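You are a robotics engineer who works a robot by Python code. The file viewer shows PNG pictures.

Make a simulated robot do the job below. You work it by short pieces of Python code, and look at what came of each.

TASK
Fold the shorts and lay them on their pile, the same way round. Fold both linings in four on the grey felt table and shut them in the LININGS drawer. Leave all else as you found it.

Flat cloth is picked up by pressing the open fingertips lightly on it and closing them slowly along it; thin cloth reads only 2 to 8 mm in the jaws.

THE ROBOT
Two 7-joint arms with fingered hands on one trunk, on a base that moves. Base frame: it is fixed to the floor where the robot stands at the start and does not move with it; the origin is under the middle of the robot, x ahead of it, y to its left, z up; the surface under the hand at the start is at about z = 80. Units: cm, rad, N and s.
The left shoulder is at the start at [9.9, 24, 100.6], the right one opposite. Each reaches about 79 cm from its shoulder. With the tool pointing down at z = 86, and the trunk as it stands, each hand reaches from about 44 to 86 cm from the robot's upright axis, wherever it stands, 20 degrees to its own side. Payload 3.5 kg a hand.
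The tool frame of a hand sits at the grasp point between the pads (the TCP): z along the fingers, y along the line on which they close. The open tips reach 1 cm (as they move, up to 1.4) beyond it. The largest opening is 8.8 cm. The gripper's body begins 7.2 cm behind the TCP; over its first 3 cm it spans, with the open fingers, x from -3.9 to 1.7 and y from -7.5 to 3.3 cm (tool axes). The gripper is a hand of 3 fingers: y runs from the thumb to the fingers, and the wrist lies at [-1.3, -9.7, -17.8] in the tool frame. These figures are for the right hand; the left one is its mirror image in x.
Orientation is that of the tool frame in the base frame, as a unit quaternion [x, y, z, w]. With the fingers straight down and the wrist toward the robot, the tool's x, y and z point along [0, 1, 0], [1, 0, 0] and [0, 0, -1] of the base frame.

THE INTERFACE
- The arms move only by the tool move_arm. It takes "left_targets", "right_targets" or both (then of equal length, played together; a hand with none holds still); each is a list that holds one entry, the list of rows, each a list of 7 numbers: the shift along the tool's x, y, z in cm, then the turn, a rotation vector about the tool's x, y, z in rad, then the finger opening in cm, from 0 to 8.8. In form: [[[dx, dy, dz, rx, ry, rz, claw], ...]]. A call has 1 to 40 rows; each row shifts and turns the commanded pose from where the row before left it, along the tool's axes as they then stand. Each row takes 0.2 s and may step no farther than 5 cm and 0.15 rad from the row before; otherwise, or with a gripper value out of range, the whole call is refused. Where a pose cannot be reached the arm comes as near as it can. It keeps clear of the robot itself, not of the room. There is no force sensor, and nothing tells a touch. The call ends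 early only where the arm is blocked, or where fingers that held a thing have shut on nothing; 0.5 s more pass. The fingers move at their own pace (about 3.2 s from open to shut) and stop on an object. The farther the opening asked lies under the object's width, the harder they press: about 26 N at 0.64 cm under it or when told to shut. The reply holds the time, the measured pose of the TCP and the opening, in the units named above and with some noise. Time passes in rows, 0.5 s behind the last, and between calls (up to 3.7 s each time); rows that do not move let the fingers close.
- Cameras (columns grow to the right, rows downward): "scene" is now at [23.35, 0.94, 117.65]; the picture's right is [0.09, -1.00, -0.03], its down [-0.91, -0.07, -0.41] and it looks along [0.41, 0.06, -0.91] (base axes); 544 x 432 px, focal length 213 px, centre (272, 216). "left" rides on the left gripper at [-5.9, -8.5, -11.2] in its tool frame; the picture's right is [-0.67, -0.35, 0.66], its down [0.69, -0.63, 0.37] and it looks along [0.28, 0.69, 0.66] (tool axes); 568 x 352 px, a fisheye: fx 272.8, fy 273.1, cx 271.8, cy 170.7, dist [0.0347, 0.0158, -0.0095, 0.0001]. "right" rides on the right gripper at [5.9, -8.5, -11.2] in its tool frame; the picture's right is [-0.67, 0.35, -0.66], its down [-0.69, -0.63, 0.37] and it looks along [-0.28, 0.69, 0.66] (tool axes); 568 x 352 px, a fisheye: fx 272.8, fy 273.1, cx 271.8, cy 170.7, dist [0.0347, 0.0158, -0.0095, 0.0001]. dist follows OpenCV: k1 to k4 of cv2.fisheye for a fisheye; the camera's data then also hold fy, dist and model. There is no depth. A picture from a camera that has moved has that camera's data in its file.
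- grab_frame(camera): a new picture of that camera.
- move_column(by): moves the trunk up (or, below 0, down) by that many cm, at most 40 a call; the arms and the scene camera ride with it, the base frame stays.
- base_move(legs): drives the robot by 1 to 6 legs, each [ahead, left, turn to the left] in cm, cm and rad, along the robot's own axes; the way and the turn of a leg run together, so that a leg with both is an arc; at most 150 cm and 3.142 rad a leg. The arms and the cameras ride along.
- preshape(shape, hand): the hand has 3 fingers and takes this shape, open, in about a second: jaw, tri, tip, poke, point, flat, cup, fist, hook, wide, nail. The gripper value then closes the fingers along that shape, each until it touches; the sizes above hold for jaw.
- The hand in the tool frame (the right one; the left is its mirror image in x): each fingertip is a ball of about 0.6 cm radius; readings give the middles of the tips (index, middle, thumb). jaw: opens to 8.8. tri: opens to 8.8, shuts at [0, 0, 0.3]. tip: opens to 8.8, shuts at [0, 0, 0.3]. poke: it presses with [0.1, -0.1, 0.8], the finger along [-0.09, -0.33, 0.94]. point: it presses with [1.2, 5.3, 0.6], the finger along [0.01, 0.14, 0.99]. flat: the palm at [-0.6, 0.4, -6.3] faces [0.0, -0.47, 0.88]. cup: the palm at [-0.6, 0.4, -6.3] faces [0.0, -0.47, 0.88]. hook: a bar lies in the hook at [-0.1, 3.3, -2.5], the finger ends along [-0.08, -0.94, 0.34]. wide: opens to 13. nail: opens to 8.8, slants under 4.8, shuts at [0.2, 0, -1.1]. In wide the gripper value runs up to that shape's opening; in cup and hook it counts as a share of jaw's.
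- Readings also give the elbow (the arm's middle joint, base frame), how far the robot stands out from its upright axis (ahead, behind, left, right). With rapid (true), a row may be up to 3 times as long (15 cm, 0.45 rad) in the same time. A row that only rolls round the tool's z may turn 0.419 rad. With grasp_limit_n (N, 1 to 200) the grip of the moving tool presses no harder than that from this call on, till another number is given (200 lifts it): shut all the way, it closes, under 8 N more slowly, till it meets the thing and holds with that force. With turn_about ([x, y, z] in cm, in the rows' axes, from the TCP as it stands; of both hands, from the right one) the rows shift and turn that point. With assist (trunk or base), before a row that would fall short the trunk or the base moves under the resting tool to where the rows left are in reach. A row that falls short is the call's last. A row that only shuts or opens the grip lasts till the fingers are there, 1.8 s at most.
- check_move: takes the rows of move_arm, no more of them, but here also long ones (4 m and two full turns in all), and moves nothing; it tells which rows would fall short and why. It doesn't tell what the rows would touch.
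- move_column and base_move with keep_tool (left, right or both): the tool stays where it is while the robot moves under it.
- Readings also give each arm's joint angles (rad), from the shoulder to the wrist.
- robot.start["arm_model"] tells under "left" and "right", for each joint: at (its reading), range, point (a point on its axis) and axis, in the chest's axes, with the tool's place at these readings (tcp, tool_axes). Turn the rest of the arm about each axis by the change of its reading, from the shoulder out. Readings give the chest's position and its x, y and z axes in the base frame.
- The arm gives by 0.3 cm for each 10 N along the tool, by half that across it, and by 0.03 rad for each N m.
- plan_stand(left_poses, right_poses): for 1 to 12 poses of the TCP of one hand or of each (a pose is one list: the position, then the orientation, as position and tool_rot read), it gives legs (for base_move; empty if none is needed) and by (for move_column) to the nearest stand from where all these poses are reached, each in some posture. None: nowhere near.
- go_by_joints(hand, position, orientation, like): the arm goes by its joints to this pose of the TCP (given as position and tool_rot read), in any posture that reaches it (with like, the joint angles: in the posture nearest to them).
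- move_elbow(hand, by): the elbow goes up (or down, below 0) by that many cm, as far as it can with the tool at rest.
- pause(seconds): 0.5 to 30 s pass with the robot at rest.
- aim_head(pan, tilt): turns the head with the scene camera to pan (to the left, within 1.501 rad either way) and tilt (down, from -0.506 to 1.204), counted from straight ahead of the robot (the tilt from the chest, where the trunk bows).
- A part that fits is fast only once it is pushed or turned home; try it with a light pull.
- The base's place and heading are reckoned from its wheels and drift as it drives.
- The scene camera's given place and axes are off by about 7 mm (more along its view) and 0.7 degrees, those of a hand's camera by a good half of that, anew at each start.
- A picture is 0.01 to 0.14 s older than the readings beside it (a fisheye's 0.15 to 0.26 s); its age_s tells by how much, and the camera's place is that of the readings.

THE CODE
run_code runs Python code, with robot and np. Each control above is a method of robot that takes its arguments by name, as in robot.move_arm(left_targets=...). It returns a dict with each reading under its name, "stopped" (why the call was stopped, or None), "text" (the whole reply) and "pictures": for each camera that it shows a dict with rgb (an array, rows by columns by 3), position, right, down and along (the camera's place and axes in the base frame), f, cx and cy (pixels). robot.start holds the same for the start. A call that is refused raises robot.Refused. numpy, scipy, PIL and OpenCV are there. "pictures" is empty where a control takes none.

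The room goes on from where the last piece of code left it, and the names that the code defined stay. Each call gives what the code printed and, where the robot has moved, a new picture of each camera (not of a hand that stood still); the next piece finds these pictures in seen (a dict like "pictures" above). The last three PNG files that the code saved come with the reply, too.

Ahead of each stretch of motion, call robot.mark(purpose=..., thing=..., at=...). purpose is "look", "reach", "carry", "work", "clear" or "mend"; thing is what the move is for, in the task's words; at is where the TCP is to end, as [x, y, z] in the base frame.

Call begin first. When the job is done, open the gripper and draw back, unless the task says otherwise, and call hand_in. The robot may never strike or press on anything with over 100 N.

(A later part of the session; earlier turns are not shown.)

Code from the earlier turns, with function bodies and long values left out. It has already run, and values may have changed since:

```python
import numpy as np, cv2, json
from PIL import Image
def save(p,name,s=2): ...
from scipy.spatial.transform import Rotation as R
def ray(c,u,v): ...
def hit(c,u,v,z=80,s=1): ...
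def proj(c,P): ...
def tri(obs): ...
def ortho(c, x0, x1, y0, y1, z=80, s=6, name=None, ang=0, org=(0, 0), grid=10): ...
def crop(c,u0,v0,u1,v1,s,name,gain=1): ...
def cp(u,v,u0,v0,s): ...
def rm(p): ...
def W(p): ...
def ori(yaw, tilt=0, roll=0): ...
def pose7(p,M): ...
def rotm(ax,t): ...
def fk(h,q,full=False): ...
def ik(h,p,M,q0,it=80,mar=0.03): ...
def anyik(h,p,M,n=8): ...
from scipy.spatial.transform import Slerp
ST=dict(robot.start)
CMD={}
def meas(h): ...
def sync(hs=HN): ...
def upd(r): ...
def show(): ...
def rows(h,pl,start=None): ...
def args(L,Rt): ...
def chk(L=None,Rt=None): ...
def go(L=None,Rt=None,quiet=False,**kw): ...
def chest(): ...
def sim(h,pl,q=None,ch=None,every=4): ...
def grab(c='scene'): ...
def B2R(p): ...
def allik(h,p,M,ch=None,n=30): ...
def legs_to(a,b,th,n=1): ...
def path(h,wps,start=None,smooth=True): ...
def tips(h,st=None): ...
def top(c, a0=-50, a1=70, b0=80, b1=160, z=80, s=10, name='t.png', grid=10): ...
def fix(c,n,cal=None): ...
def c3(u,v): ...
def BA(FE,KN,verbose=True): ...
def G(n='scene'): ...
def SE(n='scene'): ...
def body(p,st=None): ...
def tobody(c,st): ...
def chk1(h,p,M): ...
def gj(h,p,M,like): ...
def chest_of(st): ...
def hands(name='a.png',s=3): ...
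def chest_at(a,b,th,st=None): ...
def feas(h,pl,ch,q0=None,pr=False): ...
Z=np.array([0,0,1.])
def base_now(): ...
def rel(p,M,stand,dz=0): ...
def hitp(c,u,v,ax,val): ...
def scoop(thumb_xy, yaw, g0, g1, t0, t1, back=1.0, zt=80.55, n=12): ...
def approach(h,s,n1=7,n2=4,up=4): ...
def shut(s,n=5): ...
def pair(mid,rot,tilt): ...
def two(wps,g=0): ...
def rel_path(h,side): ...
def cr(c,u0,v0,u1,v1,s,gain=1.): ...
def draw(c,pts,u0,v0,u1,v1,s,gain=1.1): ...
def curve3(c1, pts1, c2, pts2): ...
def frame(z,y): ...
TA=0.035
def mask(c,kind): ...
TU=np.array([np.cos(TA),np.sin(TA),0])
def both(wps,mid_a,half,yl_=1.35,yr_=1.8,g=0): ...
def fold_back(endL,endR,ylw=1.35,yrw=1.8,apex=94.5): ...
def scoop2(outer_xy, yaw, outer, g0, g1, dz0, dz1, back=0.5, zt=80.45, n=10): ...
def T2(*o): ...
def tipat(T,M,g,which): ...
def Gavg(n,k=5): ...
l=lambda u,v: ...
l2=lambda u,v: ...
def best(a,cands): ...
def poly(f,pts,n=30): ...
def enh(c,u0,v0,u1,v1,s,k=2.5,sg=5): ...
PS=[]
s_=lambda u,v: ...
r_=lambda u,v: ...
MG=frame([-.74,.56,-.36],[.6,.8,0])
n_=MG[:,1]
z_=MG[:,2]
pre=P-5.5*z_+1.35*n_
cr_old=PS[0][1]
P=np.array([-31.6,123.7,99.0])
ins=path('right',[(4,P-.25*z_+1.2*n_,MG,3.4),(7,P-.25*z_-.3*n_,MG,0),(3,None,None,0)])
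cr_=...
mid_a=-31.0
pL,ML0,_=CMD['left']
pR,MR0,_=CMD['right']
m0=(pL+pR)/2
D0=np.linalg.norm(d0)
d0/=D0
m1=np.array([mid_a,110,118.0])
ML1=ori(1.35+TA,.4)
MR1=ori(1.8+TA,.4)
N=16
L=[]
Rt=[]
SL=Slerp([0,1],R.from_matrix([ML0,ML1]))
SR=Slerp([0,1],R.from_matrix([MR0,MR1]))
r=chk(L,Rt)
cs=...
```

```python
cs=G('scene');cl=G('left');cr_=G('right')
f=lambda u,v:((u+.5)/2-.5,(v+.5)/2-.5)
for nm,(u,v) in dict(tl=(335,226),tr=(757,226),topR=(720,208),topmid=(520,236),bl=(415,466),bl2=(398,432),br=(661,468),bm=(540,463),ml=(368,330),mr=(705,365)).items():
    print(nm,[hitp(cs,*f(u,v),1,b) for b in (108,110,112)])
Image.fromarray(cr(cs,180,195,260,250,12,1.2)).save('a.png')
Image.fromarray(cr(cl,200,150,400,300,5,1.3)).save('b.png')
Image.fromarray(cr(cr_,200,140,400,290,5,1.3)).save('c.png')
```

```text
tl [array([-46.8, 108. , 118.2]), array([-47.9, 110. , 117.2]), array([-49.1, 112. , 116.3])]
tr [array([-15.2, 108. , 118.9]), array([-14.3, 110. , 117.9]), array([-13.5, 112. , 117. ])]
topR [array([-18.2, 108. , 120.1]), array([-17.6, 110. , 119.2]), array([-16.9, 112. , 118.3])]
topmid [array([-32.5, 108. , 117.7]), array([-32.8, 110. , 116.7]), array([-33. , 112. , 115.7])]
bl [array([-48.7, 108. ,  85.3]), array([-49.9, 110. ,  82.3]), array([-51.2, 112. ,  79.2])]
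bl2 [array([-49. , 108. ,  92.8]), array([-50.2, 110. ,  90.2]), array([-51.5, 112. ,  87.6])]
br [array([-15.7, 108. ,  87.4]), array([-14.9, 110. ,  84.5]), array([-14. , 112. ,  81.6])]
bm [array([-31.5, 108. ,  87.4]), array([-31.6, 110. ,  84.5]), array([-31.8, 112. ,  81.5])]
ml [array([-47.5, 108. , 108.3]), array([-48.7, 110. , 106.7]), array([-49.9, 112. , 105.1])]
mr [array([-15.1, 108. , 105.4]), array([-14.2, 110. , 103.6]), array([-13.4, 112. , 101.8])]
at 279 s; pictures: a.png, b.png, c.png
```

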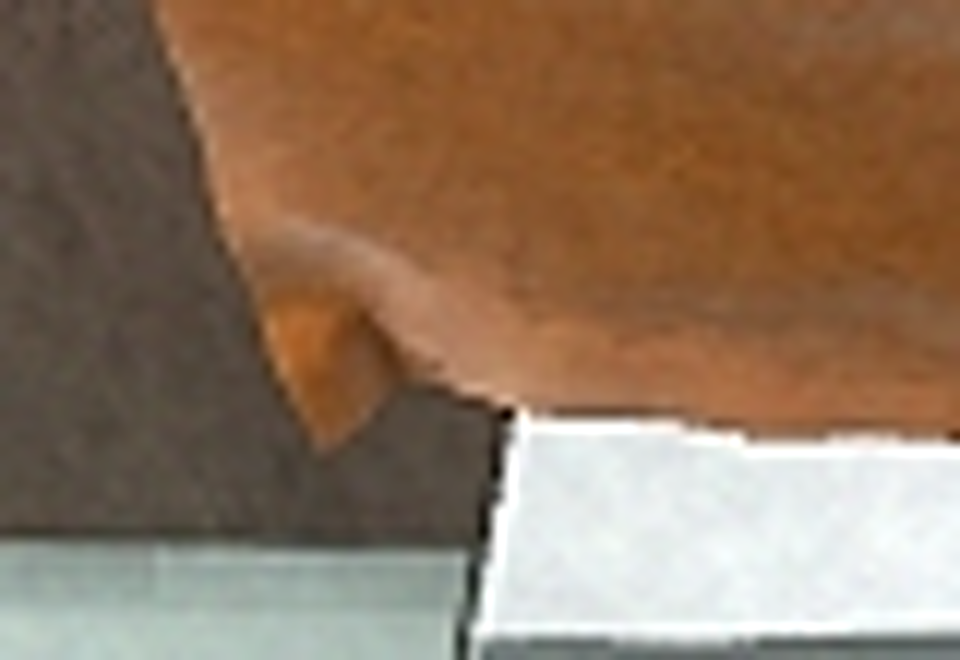

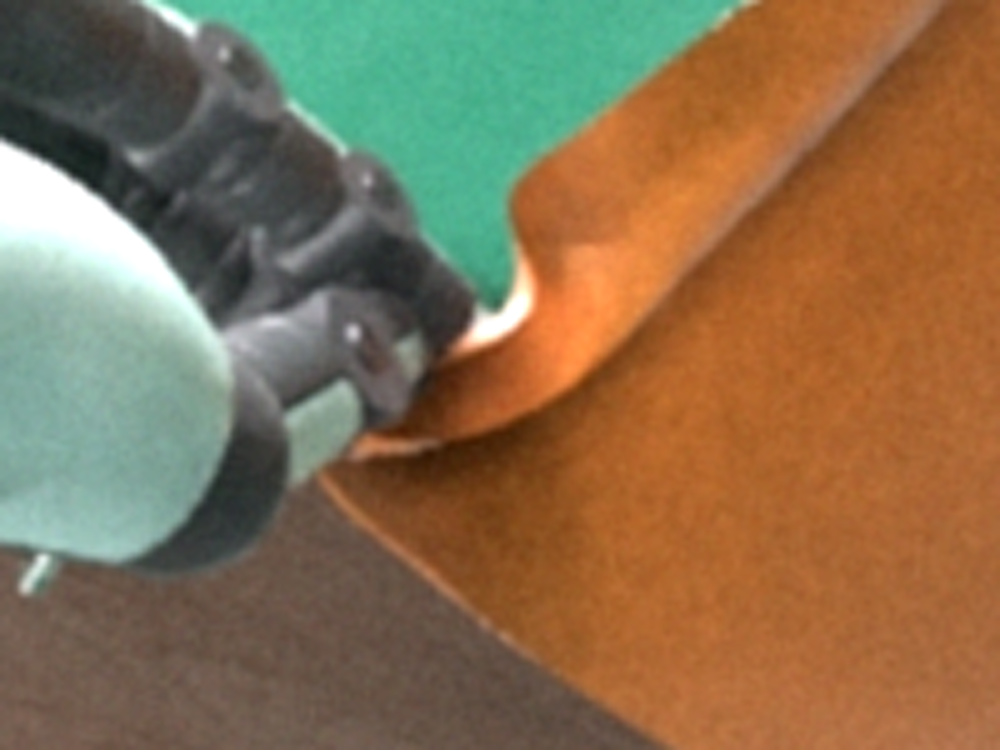

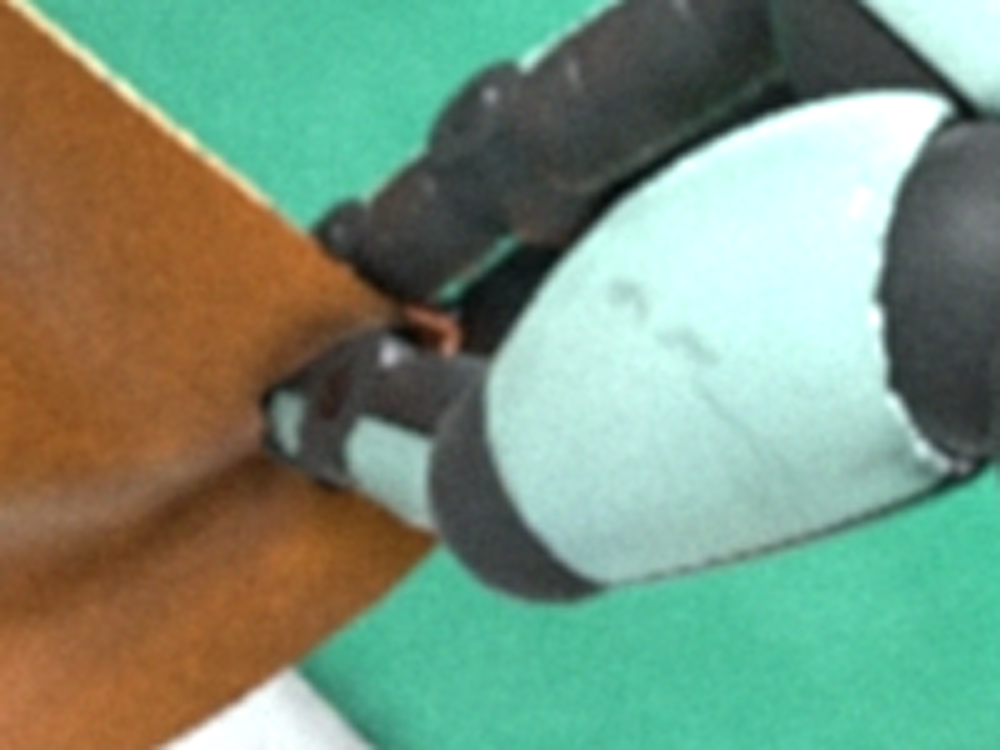

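```python
mid_a=-30.5;half=15.2
wps=[(7,98,115.0,.1),(2,98.5,112.6,.1),(4,104.5,109.8,.1),(5,114.5,101.3,.15),(4,121.5,93.8,.2)]
def both2(wps,mid_a,half,dl,dr):
    A=[(n,np.array([mid_a-(b-105)*TA,b,z])-TU*half+dl,ori(1.35+TA,t),0) for n,b,z,t in wps];B=[(n,np.array([mid_a-(b-105)*TA,b,z])+TU*half+dr,ori(1.8+TA,t),0) for n,b,z,t in wps]
    return path('left',A),path('right',B)
L,Rt=both2(wps,mid_a,half,np.array([0,0,.8]),np.array([0,0,-.3]))
r=chk(L,Rt);sim('left',L);sim('right',Rt)
if 'every row' in r['text']:
    robot.mark(purpose='work',thing='orange lining',at=list(W([mid_a,121.5,93.8])))
    go(L,Rt)
    cs=G('scene');save(cs,'s.png',2);top(cs,-60,10,85,135,80.1,15,'t.png',5)
```

```text
left_targets 22 maxstep 3.21 0.043
right_targets 22 maxstep 3.21 0.043
every row is in reach
left fingertips at the last pose, as now bent (base frame): [[3.6, 129.7, 94.4], [2.2, 130.2, 94.6], [3.0, 129.7, 94.9]]
right fingertips at the last pose, as now bent (base frame): [[30.9, 119.4, 93.3], [32.3, 118.9, 93.1], [31.4, 119.1, 93.5]]
left 3 [-45.6 101.2 117.2] [ 1.55  1.29 -0.56  2.39  2.03 -2.02  1.87] err 0.0 elb [-76.  86. 121.]
left 7 [-45.5  97.6 114.7] [ 1.6   1.33 -0.62  2.46  2.18 -2.03  1.96] err 0.0 elb [-76.  85. 123.]
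left 11 [-45.6 102.1 111.4] [ 1.43  1.24 -0.62  2.38  1.97 -2.    1.85] err 0.0 elb [-76.  87. 118.]
left 15 [-45.9 109.9 105.9] [ 1.21  1.06 -0.61  2.19  1.6  -1.9   1.59] err 0.0 elb [-74.  89. 111.]
left 19 [-46.2 118.2  97.7] [ 1.04  0.87 -0.63  1.9   1.19 -1.61  1.25] err 0.0 elb [-71.  89. 104.]
left 21 [-46.3 121.   94.6] [ 1.    0.81 -0.65  1.79  1.06 -1.46  1.15] err 0.0 elb [-70.  89. 102.]
right 3 [-15.4 102.3 116.7] [ 1.56  1.28 -0.57  2.4   2.03 -2.03  1.9 ] err 0.0 elb [ 16.  90. 121.]
right 7 [-15.1  98.7 113.5] [ 1.52  1.27 -0.55  2.48  2.19 -2.12  2.03] err 0.02 elb [ 16.  90. 121.]
right 11 [-15.2 103.2 110.3] [ 1.18  0.86 -0.28  2.39  2.29 -2.75  2.23] err 0.0 elb [ 10.  95. 108.]
right 15 [-15.5 111.  104.8] [ 0.93  0.4  -0.1   2.19  1.76 -2.83  1.71] err 0.01 elb [ 1. 93. 96.]
right 19 [-15.8 119.3  96.6] [ 0.8   0.25 -0.06  1.9   0.95 -2.04  0.86] err 0.0 elb [-2. 90. 92.]
right 21 [-15.9 122.   93.5] [ 0.78  0.28 -0.1   1.78  0.83 -1.79  0.74] err 0.0 elb [-1. 89. 92.]
t 283.7 stopped None base [-29.   61.1] 1.617 out [64.0, 26.0, 48.0, 48.0] trunk [-21.6, 23.9] chest [-28.9  63.1 113.8]
left [-46.38 120.88  94.54] cmd [-46.27 120.97  94.6 ] z [ 0.04  0.2  -0.98] y [0.18 0.96 0.2 ] gap 0.02 q [1.018, 0.838, -0.677, 1.815, 1.072, -1.459, 1.178] elb [-70.6  89.3 102.9]
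right [-15.89 121.95  93.5 ] cmd [-15.89 122.03  93.5 ] z [-0.05  0.19 -0.98] y [-0.26  0.95  0.2 ] gap 0.0 q [0.984, 0.833, -0.667, 1.819, 1.047, -1.447, 1.168] elb [ 10.7  92.2 102.1]
at 284 s; pictures: scene, right, left, s.png, t.png
```

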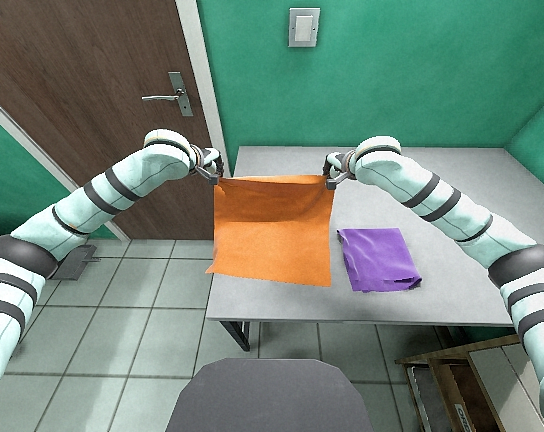

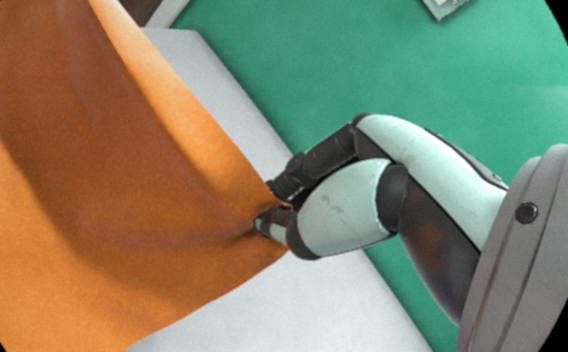

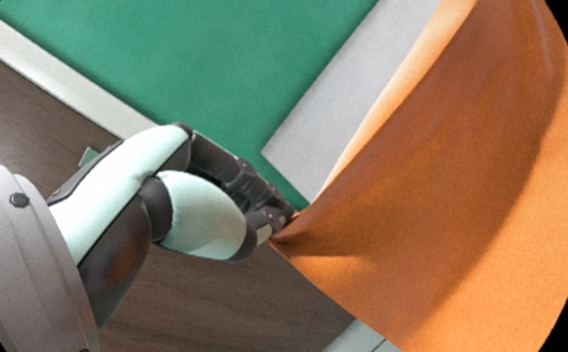

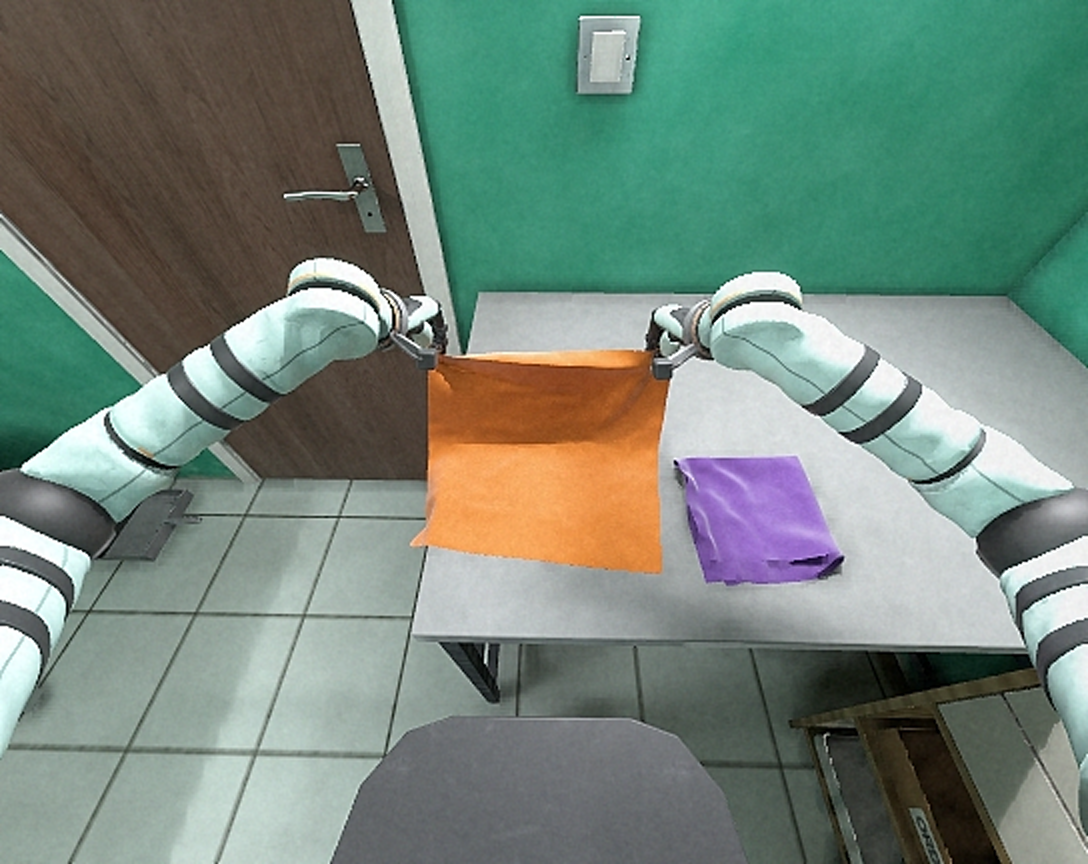

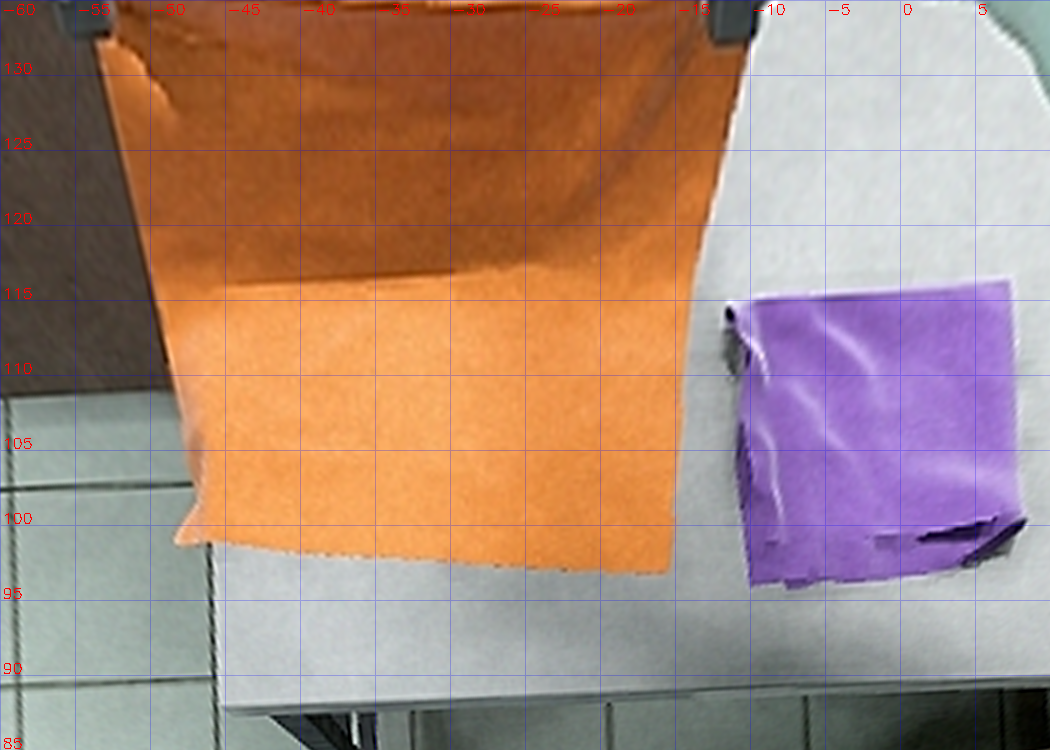

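```python
L,Rt=fold_back([-47.1,100.9,82.1],[-17.3,99.7,82.1],apex=94.5)
r=chk(L,Rt);sim('left',L);sim('right',Rt)
if 'every row' in r['text']:
    go(L,Rt)
    cs=G('scene');cl=G('left');cr_=G('right');top(cs,-60,10,85,135,80.3,15,'t.png',5);save(cl,'l.png',2);save(cr_,'r.png',2)
```

```text
left_targets 14 maxstep 2.39 0.05
right_targets 14 maxstep 2.37 0.05
every row is in reach
left fingertips at the last pose, as now bent (base frame): [[-4.8, 111.5, 82.2], [-6.0, 112.0, 82.3], [-5.5, 111.3, 82.6]]
right fingertips at the last pose, as now bent (base frame): [[21.0, 99.3, 82.1], [22.6, 99.0, 81.9], [21.7, 98.9, 82.2]]
left 3 [-46.5 114.9  95.4] [ 0.87  0.94 -0.63  2.11  0.97 -1.46  1.29] err 0.0 elb [-74.  85. 102.]
left 7 [-46.8 108.   90.5] [ 0.49  0.96 -0.63  2.36  0.42 -1.28  1.38] err 0.01 elb [-76.  77.  97.]
left 11 [-47.  102.4  84.1] [ 0.11  0.89 -0.7   2.34 -0.3  -0.95  1.48] err 0.02 elb [-75.  67.  93.]
left 13 [-47.1 100.9  82.1] [-0.01  0.83 -0.69  2.28 -0.62 -0.8   1.59] err 0.02 elb [-74.  64.  92.]
right 3 [-16.3 115.3  94.3] [ 0.85  0.88 -0.65  2.14  0.91 -1.59  1.42] err 0.0 elb [ 13.  89. 100.]
right 7 [-16.8 107.6  90.3] [ 0.54  0.88 -0.75  2.41  0.38 -1.52  1.55] err 0.01 elb [15. 82. 95.]
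right 11 [-17.2 101.3  84.2] [ 0.26  0.85 -0.97  2.39 -0.33 -1.32  1.7 ] err 0.01 elb [16. 74. 92.]
right 13 [-17.3  99.7  82.1] [ 0.19  0.84 -1.04  2.32 -0.61 -1.25  1.82] err 0.0 elb [15. 72. 91.]
t 287.7 stopped None base [-29.   61.1] 1.617 out [42.0, 26.0, 52.0, 52.0] trunk [-21.6, 23.9] chest [-28.9  62.8 113.8]
left [-47.25 100.79  82.11] cmd [-47.1 100.9  82.1] z [ 0.15  0.66 -0.73] y [0.17 0.71 0.68] gap 0.0 q [-0.023, 0.826, -0.675, 2.281, -0.62, -0.785, 1.562] elb [-73.9  63.1  91.6]
right [-17.36  99.59  82.12] cmd [-17.3  99.7  82.1] z [-0.16  0.66 -0.73] y [-0.16  0.71  0.68] gap 0.0 q [0.18, 0.838, -1.033, 2.325, -0.611, -1.251, 1.815] elb [15.3 71.8 91.3]
at 288 s; pictures: scene, right, left, t.png, l.png, r.png
```

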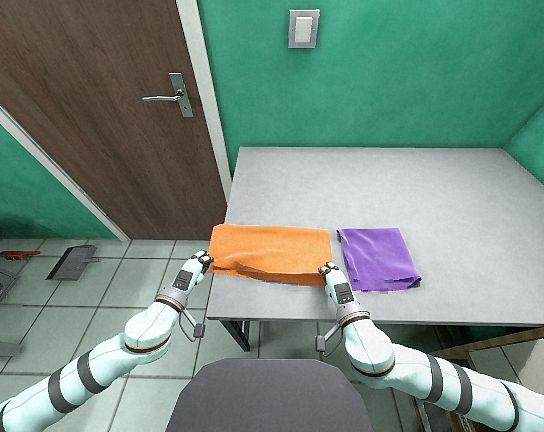

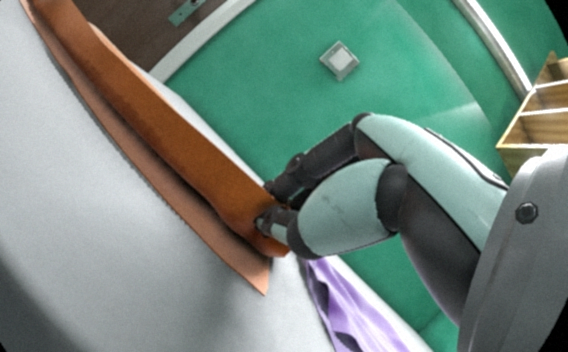

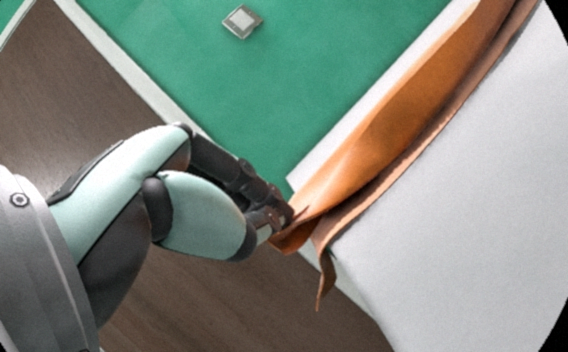

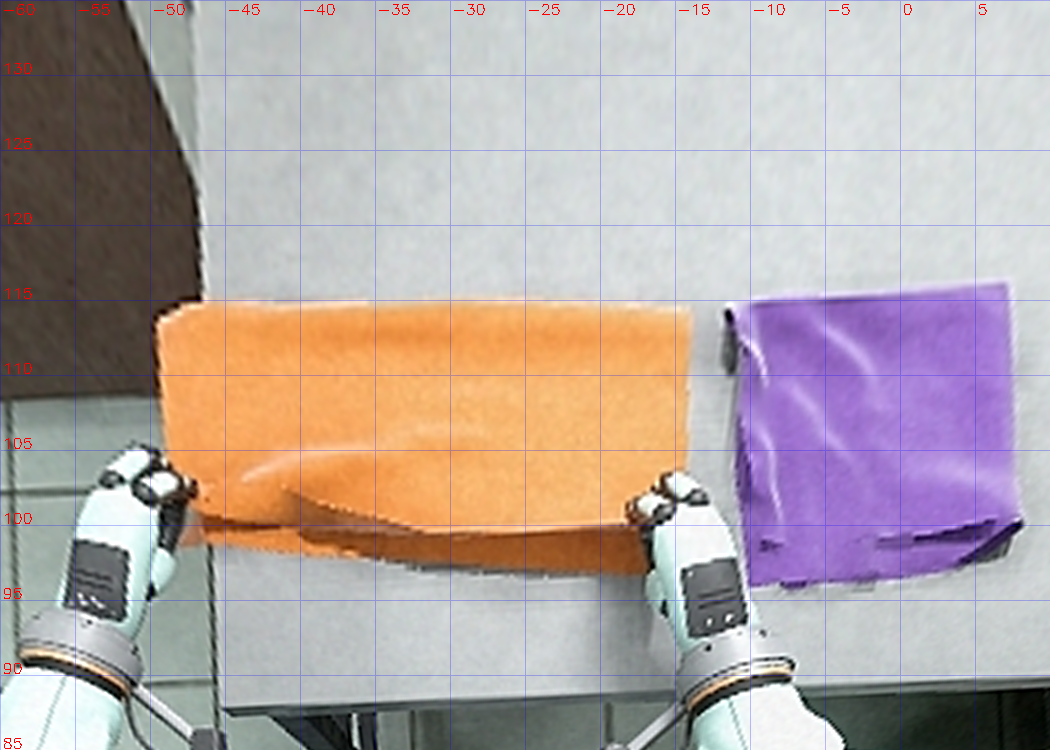

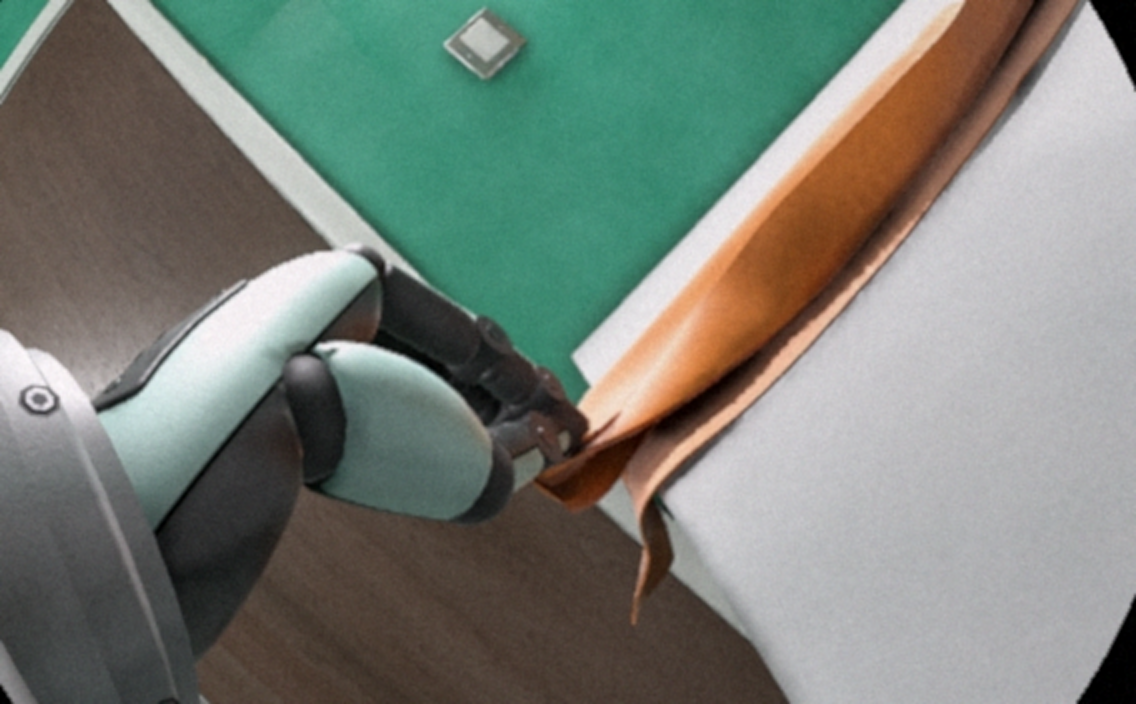

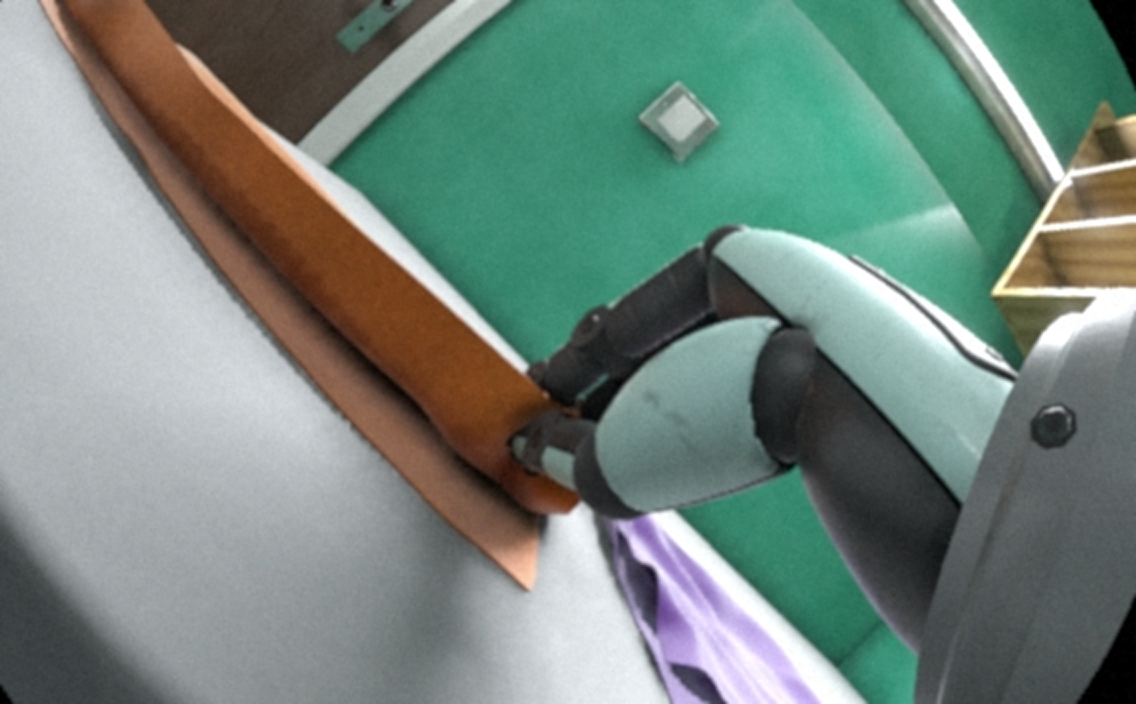

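```python
pL,ML,_=CMD['left'];pR,MR,_=CMD['right']
L=path('left',[(5,pL+[0,-.5,.2],ML,2.0),(3,pL+[-.8,-4,1.2],ML,2.8),(4,[-51,97,88],ori(1.0,.55),3.5),(7,[-53,102,90],ori(0.15,.3),4)])
Rt=path('right',[(5,pR+[0,-.5,.2],MR,2.0),(3,pR+[.3,-4,1.2],MR,2.8),(4,[-20,98,90],ori(2.15,.45),3.5),(7,[-33,108,93],ori(2.9,0),4)])
r=chk(L,Rt);sim('left',L);sim('right',Rt)
if 'every row' in r['text']:
    robot.mark(purpose='clear',thing='orange lining',at=list(W([-43,105,92])))
    go(L,Rt)
    cs=G('scene');cl=G('left');cr_=G('right');top(cs,-60,10,85,135,80.3,15,'t.png',5);save(cl,'l.png',2);save(cr_,'r.png',2)
```

```text
left_targets 19 maxstep 1.7 0.126
right_targets 19 maxstep 3.05 0.124
right hand would fall short: row 10, 11, 12, 13 (row 10: joint 4 at its end (1 is at the shoulder); short by 2.0 cm and 0.105 rad; another posture of the arm reaches the last pose; with assist the robot looks for a place from which the rows are in reach)
left fingertips at the last pose, as now bent (base frame): [[-10.2, 113.8, 89.9], [-10.1, 115.2, 89.9], [-10.4, 114.2, 90.3]]
right fingertips at the last pose, as now bent (base frame): [[9.7, 112.2, 92.7], [10.6, 113.4, 92.5], [10.1, 112.6, 93.1]]
left 3 [-47.1 100.6  82.2] [-0.02  0.82 -0.68  2.28 -0.62 -0.78  1.57] err 0.0 elb [-74.  63.  91.]
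left 7 [-47.9  96.9  83.3] [-0.15  0.87 -0.65  2.38 -0.69 -0.79  1.6 ] err 0.0 elb [-75.  59.  93.]
left 11 [-51.  97.  88.] [ 0.03  1.45 -0.55  2.47 -0.24 -0.47  1.57] err 0.01 elb [-83.  66. 108.]
left 15 [-52.5  99.8  89.6] [ 0.82  1.67 -1.17  2.2  -0.4   0.26  1.47] err 0.01 elb [-82.  73. 116.]
left 18 [-53. 102.  90.] [ 1.12  1.53 -1.32  1.93 -0.76  0.82  1.44] err 0.01 elb [-81.  78. 116.]
right 3 [-17.3  99.4  82.2] [ 0.18  0.84 -1.03  2.32 -0.61 -1.25  1.81] err 0.0 elb [15. 72. 91.]
right 7 [-17.   95.7  83.3] [ 0.1   0.86 -1.08  2.41 -0.68 -1.3   1.81] err 0.0 elb [16. 69. 92.]
right 9 [-18.   96.5  86.6] [-0.52 -0.37 -0.2   2.48  0.78 -1.02 -0.62] err 1.2 elb [-16.  53.  89.]
right 10 [-19.   97.2  88.6] [-0.32 -0.37 -0.13  2.48  0.79 -1.3  -0.43] err 2.59 elb [-16.  58.  87.]
right 11 [-20.  98.  90.] [-0.09 -0.37 -0.06  2.48  0.85 -1.68 -0.18] err 2.61 elb [-16.  63.  85.]
right 12 [-21.4  99.1  90.7] [ 0.06 -0.37 -0.06  2.48  0.9  -1.95 -0.03] err 1.28 elb [-16.  67.  85.]
right 15 [-28.1 104.3  92.3] [ 0.49 -0.37 -0.02  2.18  1.11 -2.38  0.21] err 0.01 elb [-18.  78.  88.]
right 18 [-33. 108.  93.] [ 0.84 -0.36  0.09  1.74  1.36 -2.65  0.3 ] err 0.01 elb [-19.  85.  92.]
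at 290 s; pictures: scene
```

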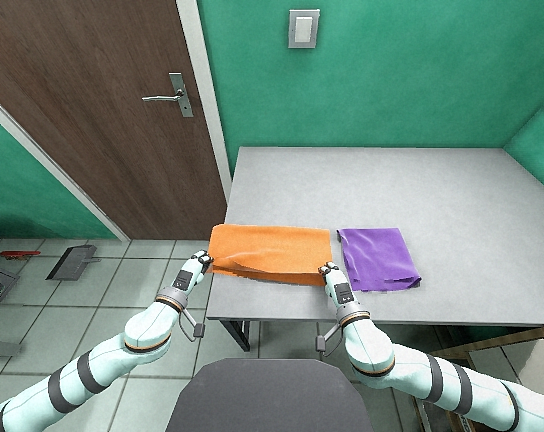

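```python
L=path('left',[(5,pL+[0,-.5,.2],ML,2.0),(3,pL+[-.8,-3.6,1.2],ML,2.8),(2,[-49,98,87],ori(1.35,.62),3.0),(4,[-51,105,92],ori(1.1,.2),3.5),(7,[-53,103,91],ori(0.15,.25),4)])
Rt=path('right',[(5,pR+[0,-.5,.2],MR,2.0),(3,pR+[.3,-3.6,1.2],MR,2.8),(2,[-18,97.5,87],ori(1.82,.64),3.0),(4,[-23,106,92],ori(2.05,.22),3.5),(7,[-34,110,93],ori(2.95,0),4)])
r=chk(L,Rt);sim('left',L,every=2);sim('right',Rt,every=2)
```

```text
left_targets 21 maxstep 2.92 0.136
right_targets 21 maxstep 3.24 0.132
left hand would fall short: row 10, 11 (row 10: joint 4 at its end (1 is at the shoulder); short by 1.0 cm and 0.035 rad; another posture of the arm reaches the last pose; with assist the robot looks for a place from which the rows are in reach)
right hand would fall short: row 10, 11, 12, 13, 14 (row 10: joint 4 at its end (1 is at the shoulder); short by 1.6 cm and 0.035 rad; another posture of the arm reaches the last pose; with assist the robot looks for a place from which the rows are in reach)
left fingertips at the last pose, as now bent (base frame): [[-9.8, 114.7, 90.8], [-9.7, 116.1, 90.9], [-9.9, 115.1, 91.3]]
right fingertips at the last pose, as now bent (base frame): [[9.5, 114.4, 92.7], [10.4, 115.6, 92.5], [9.9, 114.9, 93.1]]
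left 1 [-47.1 100.8  82.1] [-0.02  0.82 -0.68  2.27 -0.62 -0.78  1.57] err 0.0 elb [-74.  63.  91.]
left 3 [-47.1 100.6  82.2] [-0.02  0.82 -0.68  2.28 -0.62 -0.78  1.57] err 0.0 elb [-74.  63.  91.]
left 5 [-47.2  99.5  82.5] [-0.06  0.83 -0.67  2.31 -0.64 -0.79  1.57] err 0.0 elb [-74.  62.  92.]
left 7 [-47.9  97.3  83.3] [-0.14  0.87 -0.65  2.37 -0.68 -0.79  1.59] err 0.0 elb [-75.  60.  93.]
left 9 [-49.  98.  87.] [-0.33 -0.   -0.05  2.48  0.68 -0.93 -0.15] err 0.68 elb [-52.  54.  85.]
left 10 [-49.5  99.4  88.6] [-0.14  0.16 -0.    2.48  0.78 -1.21  0.13] err 1.31 elb [-58.  59.  84.]
left 11 [-50.1 101.8  90.3] [ 0.06  0.3   0.02  2.48  0.92 -1.54  0.41] err 0.12 elb [-62.  66.  84.]
left 13 [-51. 105.  92.] [ 0.36  0.47  0.04  2.31  1.31 -1.9   0.63] err 0.01 elb [-66.  75.  88.]
left 15 [-51.8 104.7  91.8] [ 0.36  0.54  0.11  2.21  1.59 -1.83  0.33] err 0.0 elb [-68.  75.  89.]
left 17 [-52.5 104.   91.5] [ 0.37  0.6   0.14  2.08  1.86 -1.86  0.07] err 0.0 elb [-70.  75.  90.]
left 19 [-52.9 103.2  91.1] [ 0.42  0.66  0.11  1.95  2.12 -1.95 -0.13] err 0.0 elb [-71.  76.  91.]
left 20 [-53. 103.  91.] [ 0.46  0.69  0.07  1.88  2.25 -2.01 -0.22] err 0.0 elb [-71.  77.  92.]
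right 1 [-17.3  99.6  82.1] [ 0.19  0.83 -1.03  2.31 -0.61 -1.25  1.82] err 0.0 elb [15. 72. 91.]
right 3 [-17.3  99.4  82.2] [ 0.18  0.84 -1.03  2.32 -0.61 -1.25  1.81] err 0.0 elb [15. 72. 91.]
right 5 [-17.2  98.3  82.5] [ 0.16  0.84 -1.05  2.35 -0.63 -1.26  1.81] err 0.0 elb [16. 71. 91.]
right 7 [-17.   96.1  83.3] [ 0.11  0.86 -1.07  2.41 -0.67 -1.3   1.81] err 0.02 elb [16. 70. 92.]
right 9 [-18.   97.5  87. ] [-0.57 -0.37 -0.33  2.48  0.47 -0.81 -0.49] err 0.51 elb [-17.  52.  90.]
right 10 [-18.9  99.2  88.6] [-0.35 -0.37 -0.3   2.48  0.36 -1.11 -0.23] err 1.36 elb [-16.  57.  87.]
right 11 [-20.2 101.8  90.1] [-0.06 -0.37 -0.23  2.48  0.41 -1.55  0.02] err 0.31 elb [-16.  64.  85.]
right 13 [-23. 106.  92.] [ 0.37 -0.37 -0.08  2.3   0.61 -2.08  0.33] err 0.02 elb [-17.  75.  87.]
right 15 [-26.4 107.8  92.5] [ 0.54 -0.37  0.01  2.13  0.83 -2.24  0.28] err 0.01 elb [-18.  79.  88.]
right 17 [-30.3 109.1  92.8] [ 0.71 -0.37  0.06  1.92  1.01 -2.35  0.23] err 0.0 elb [-19.  82.  90.]
right 19 [-33.3 109.9  93. ] [ 0.86 -0.37  0.12  1.71  1.18 -2.47  0.18] err 0.0 elb [-19.  85.  93.]
right 20 [-34. 110.  93.] [ 0.92 -0.36  0.15  1.62  1.29 -2.56  0.16] err 0.01 elb [-20.  87.  94.]
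at 290 s; pictures: scene
```

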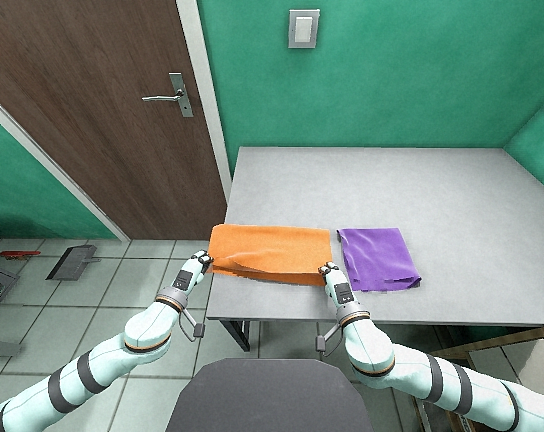

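```python
L=path('left',[(5,pL+[0,-.5,.2],ML,2.0),(3,pL+[-.8,-3.6,1.0],ML,2.6),(2,[-49.5,99,85.8],ori(1.35,.72),2.8),(4,[-52,108,91],ori(1.1,.3),3.5),(7,[-53,103,91],ori(0.15,.25),4)])
Rt=path('right',[(5,pR+[0,-.5,.2],MR,2.0),(3,pR+[.3,-3.6,1.0],MR,2.6),(2,[-17.5,98.3,85.6],ori(1.82,.73),2.8),(4,[-23,109,91],ori(2.05,.3),3.5),(7,[-34,111,93],ori(2.95,0),4)])
r=chk(L,Rt);sim('left',L,every=2);sim('right',Rt,every=2)
if 'every row' in r['text']:
    robot.mark(purpose='clear',thing='orange lining',at=list(W([-43,105,92])))
    go(L,Rt)
    cs=G('scene');cl=G('left');cr_=G('right');top(cs,-60,10,85,135,80.3,15,'t.png',5);save(cl,'l.png',2);save(cr_,'r.png',2)
```

```text
left_targets 21 maxstep 3.55 0.136
right_targets 21 maxstep 4.03 0.135
every row is in reach
left fingertips at the last pose, as now bent (base frame): [[-9.8, 114.7, 90.8], [-9.7, 116.1, 90.9], [-9.9, 115.2, 91.3]]
right fingertips at the last pose, as now bent (base frame): [[9.9, 115.3, 92.7], [10.8, 116.5, 92.5], [10.3, 115.8, 93.1]]
left 1 [-47.1 100.8  82.1] [-0.02  0.82 -0.68  2.27 -0.62 -0.78  1.57] err 0.0 elb [-74.  63.  91.]
left 3 [-47.1 100.6  82.2] [-0.02  0.82 -0.68  2.28 -0.62 -0.78  1.57] err 0.0 elb [-74.  63.  91.]
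left 5 [-47.2  99.5  82.4] [-0.06  0.83 -0.67  2.3  -0.64 -0.79  1.57] err 0.0 elb [-74.  62.  92.]
left 7 [-47.9  97.3  83.1] [-0.14  0.87 -0.65  2.37 -0.69 -0.78  1.6 ] err 0.0 elb [-75.  60.  93.]
left 9 [-49.5  99.   85.8] [-0.07  0.97 -0.6   2.43 -0.45 -0.85  1.54] err 0.01 elb [-77.  62.  95.]
left 11 [-51.  104.1  89.1] [ 0.32  1.26 -0.62  2.41  0.25 -0.87  1.4 ] err 0.0 elb [-81.  71. 103.]
left 13 [-52. 108.  91.] [ 0.76  1.42 -0.86  2.24  0.84 -0.74  1.08] err 0.0 elb [-81.  77. 110.]
left 15 [-52.4 107.2  91. ] [ 0.98  1.53 -1.12  2.15  1.27 -0.38  0.39] err 0.01 elb [-81.  77. 115.]
left 17 [-52.8 105.4  91. ] [ 0.99  1.55 -1.13  2.06  2.18 -0.46 -0.61] err 0.01 elb [-81.  77. 115.]
left 19 [-53.  103.6  91. ] [ 0.92  1.5  -1.01  1.96  2.51 -0.78 -0.92] err 0.01 elb [-81.  77. 114.]
left 20 [-53. 103.  91.] [ 0.93  1.46 -0.99  1.91  2.6  -0.95 -0.99] err 0.01 elb [-81.  78. 113.]
right 1 [-17.3  99.6  82.1] [ 0.19  0.83 -1.03  2.31 -0.61 -1.25  1.82] err 0.0 elb [15. 72. 91.]
right 3 [-17.3  99.4  82.2] [ 0.18  0.84 -1.03  2.32 -0.61 -1.25  1.81] err 0.0 elb [15. 72. 91.]
right 5 [-17.2  98.3  82.4] [ 0.16  0.84 -1.05  2.35 -0.63 -1.26  1.81] err 0.0 elb [16. 71. 91.]
right 7 [-17.   96.1  83.1] [ 0.11  0.86 -1.07  2.4  -0.67 -1.29  1.81] err 0.02 elb [16. 70. 92.]
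right 9 [-17.5  98.3  85.6] [ 0.19  0.86 -1.01  2.46 -0.48 -1.31  1.71] err 0.01 elb [16. 72. 92.]
right 11 [-19.7 104.1  88.7] [ 0.43  0.8  -0.77  2.44  0.26 -1.4   1.37] err 0.0 elb [14. 79. 92.]
right 13 [-23. 109.  91.] [ 0.76  0.75 -0.72  2.24  0.81 -1.52  1.27] err 0.01 elb [11. 88. 96.]
right 15 [-26.5 110.   91.9] [ 0.93  0.75 -0.78  2.09  1.06 -1.39  0.99] err 0.01 elb [ 9. 91. 99.]
right 17 [-30.4 110.6  92.6] [ 1.09  0.68 -0.84  1.9   1.32 -1.33  0.68] err 0.01 elb [  6.  95. 102.]
right 19 [-33.3 111.   93. ] [ 1.22  0.6  -0.88  1.69  1.6  -1.35  0.36] err 0.01 elb [  2.  97. 104.]
right 20 [-34. 111.  93.] [ 1.27  0.56 -0.89  1.59  1.74 -1.39  0.2 ] err 0.01 elb [  1.  98. 105.]
t 295.7 stopped None base [-29.   61.1] 1.617 out [54.0, 26.0, 59.0, 39.0] trunk [-21.6, 23.9] chest [-29.   63.  113.9]
left [-53.15 102.96  90.94] cmd [-53. 103.  91.] z [ 0.25  0.03 -0.97] y [0.96 0.15 0.25] gap 3.93 q [0.918, 1.48, -0.984, 1.934, 2.594, -0.937, -0.984] elb [-81.2  78.  113.4]
right [-34.02 110.98  92.96] cmd [-34. 111.  93.] z [-0. -0. -1.] y [-0.98  0.19  0.  ] gap 3.97 q [1.304, 0.602, -0.958, 1.628, 1.751, -1.325, 0.209] elb [  1.6  97.9 106.3]
at 296 s; pictures: scene, right, left, t.png, l.png, r.png
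```

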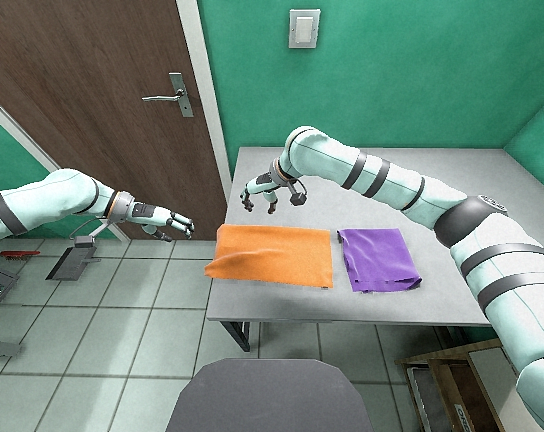

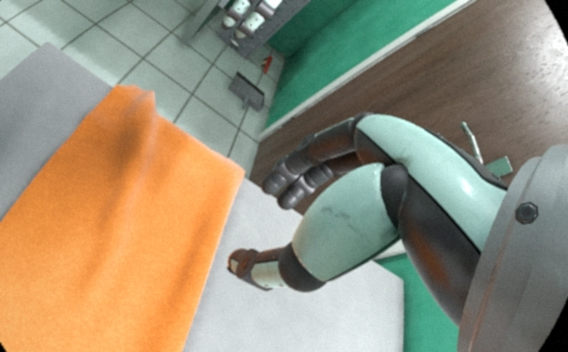

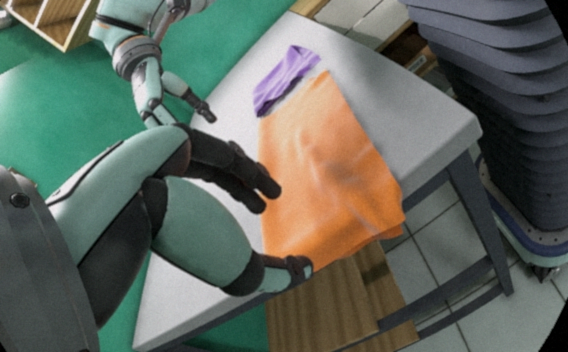

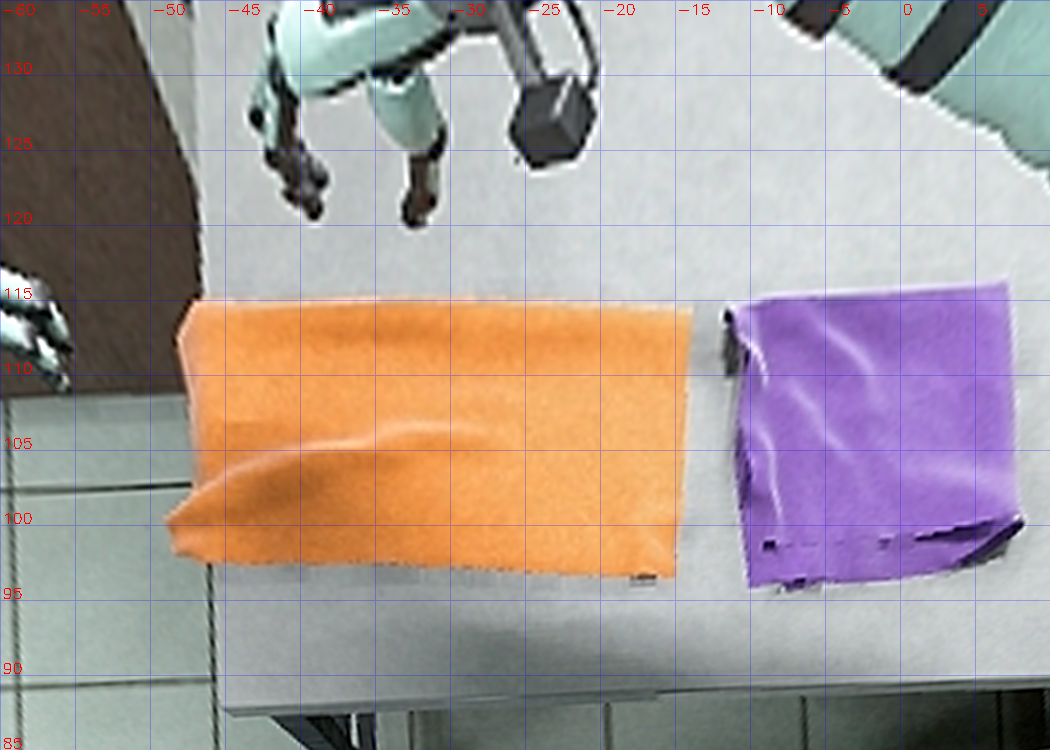

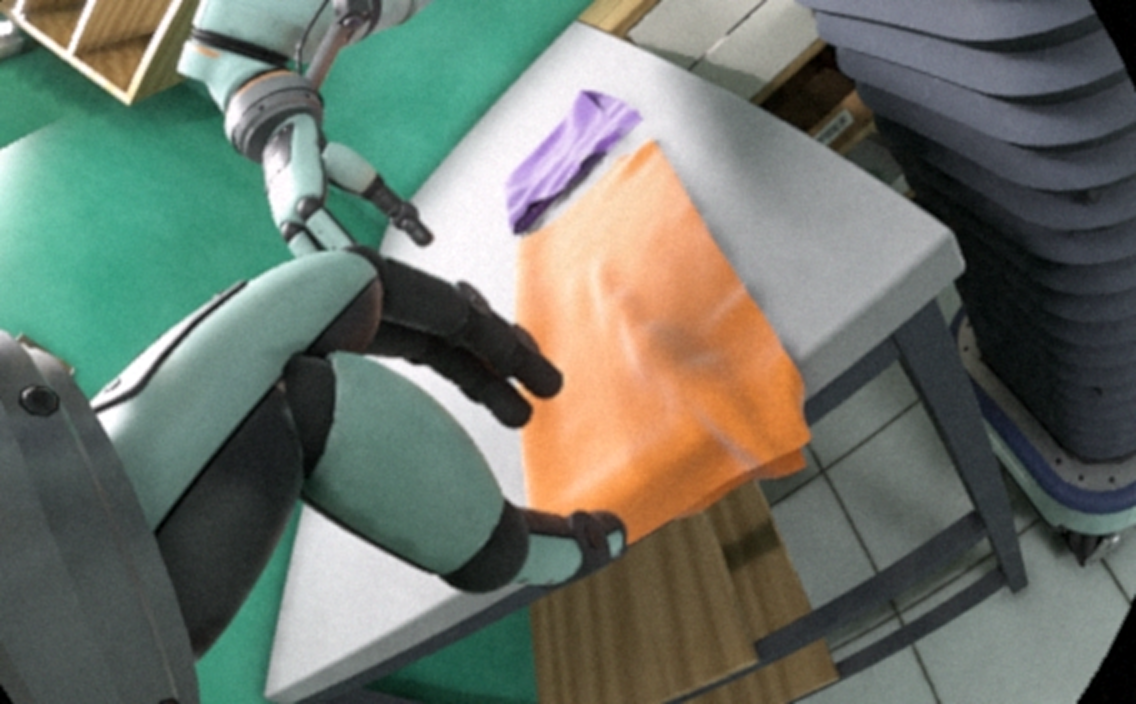

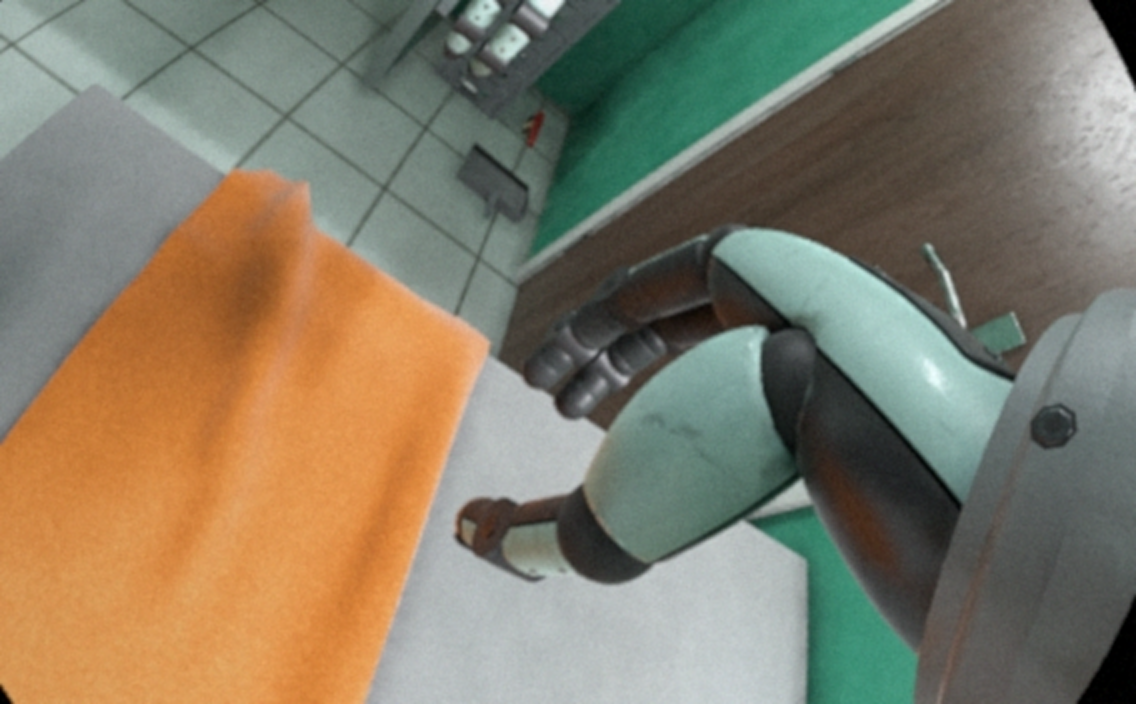

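```python
cs=Gavg('scene',3);cl=Gavg('left',4);cr_=Gavg('right',4)
Image.fromarray(enh(cl,250,170,430,290,7,2.5,4)).save('a.png')
Image.fromarray(enh(cs,195,215,250,290,13,1.5,3)).save('b.png')
Image.fromarray(enh(cr_,90,70,260,190,7,2.5,4)).save('c.png')
qR=np.array(ST['right_joint angles']);qL=np.array(ST['left_joint angles'])
for b in (101,111.5):
  for t in (-.5,-.7,-.9,-1.1):
    print('R',b,t,feas('right',[(np.array([-40,b,88.]),ori(np.pi,t/2)),(np.array([-47.5,b,78.]),ori(np.pi,t))],chest(),qR))
  for t in (.7,.9,1.1):
    print('L',b,t,feas('left',[(np.array([-52,b,84.]),ori(0,t/2+.1)),(np.array([-47.5,b,78.]),ori(0,t))],chest(),qL))
```

```text
R 101 -0.5 (np.float64(0.0), np.float64(0.26), 104)
R 101 -0.7 (np.float64(0.2), np.float64(0.03), 107)
R 101 -0.9 (np.float64(2.79), np.float64(0.03), 107)
R 101 -1.1 (np.float64(5.44), np.float64(0.03), 107)
L 101 0.7 (np.float64(0.01), np.float64(0.03), 96)
L 101 0.9 (np.float64(0.02), np.float64(0.03), 91)
L 101 1.1 (np.float64(0.01), np.float64(0.03), 87)
R 111.5 -0.5 (np.float64(3.1), np.float64(0.03), 107)
R 111.5 -0.7 (np.float64(4.79), np.float64(0.12), 105)
R 111.5 -0.9 (np.float64(9.03), np.float64(0.11), 106)
R 111.5 -1.1 (np.float64(12.55), np.float64(0.11), 106)
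L 111.5 0.7 (np.float64(0.02), np.float64(0.03), 95)
L 111.5 0.9 (np.float64(0.01), np.float64(0.03), 94)
L 111.5 1.1 (np.float64(0.84), np.float64(0.03), 96)
at 296 s; pictures: a.png, b.png, c.png
```

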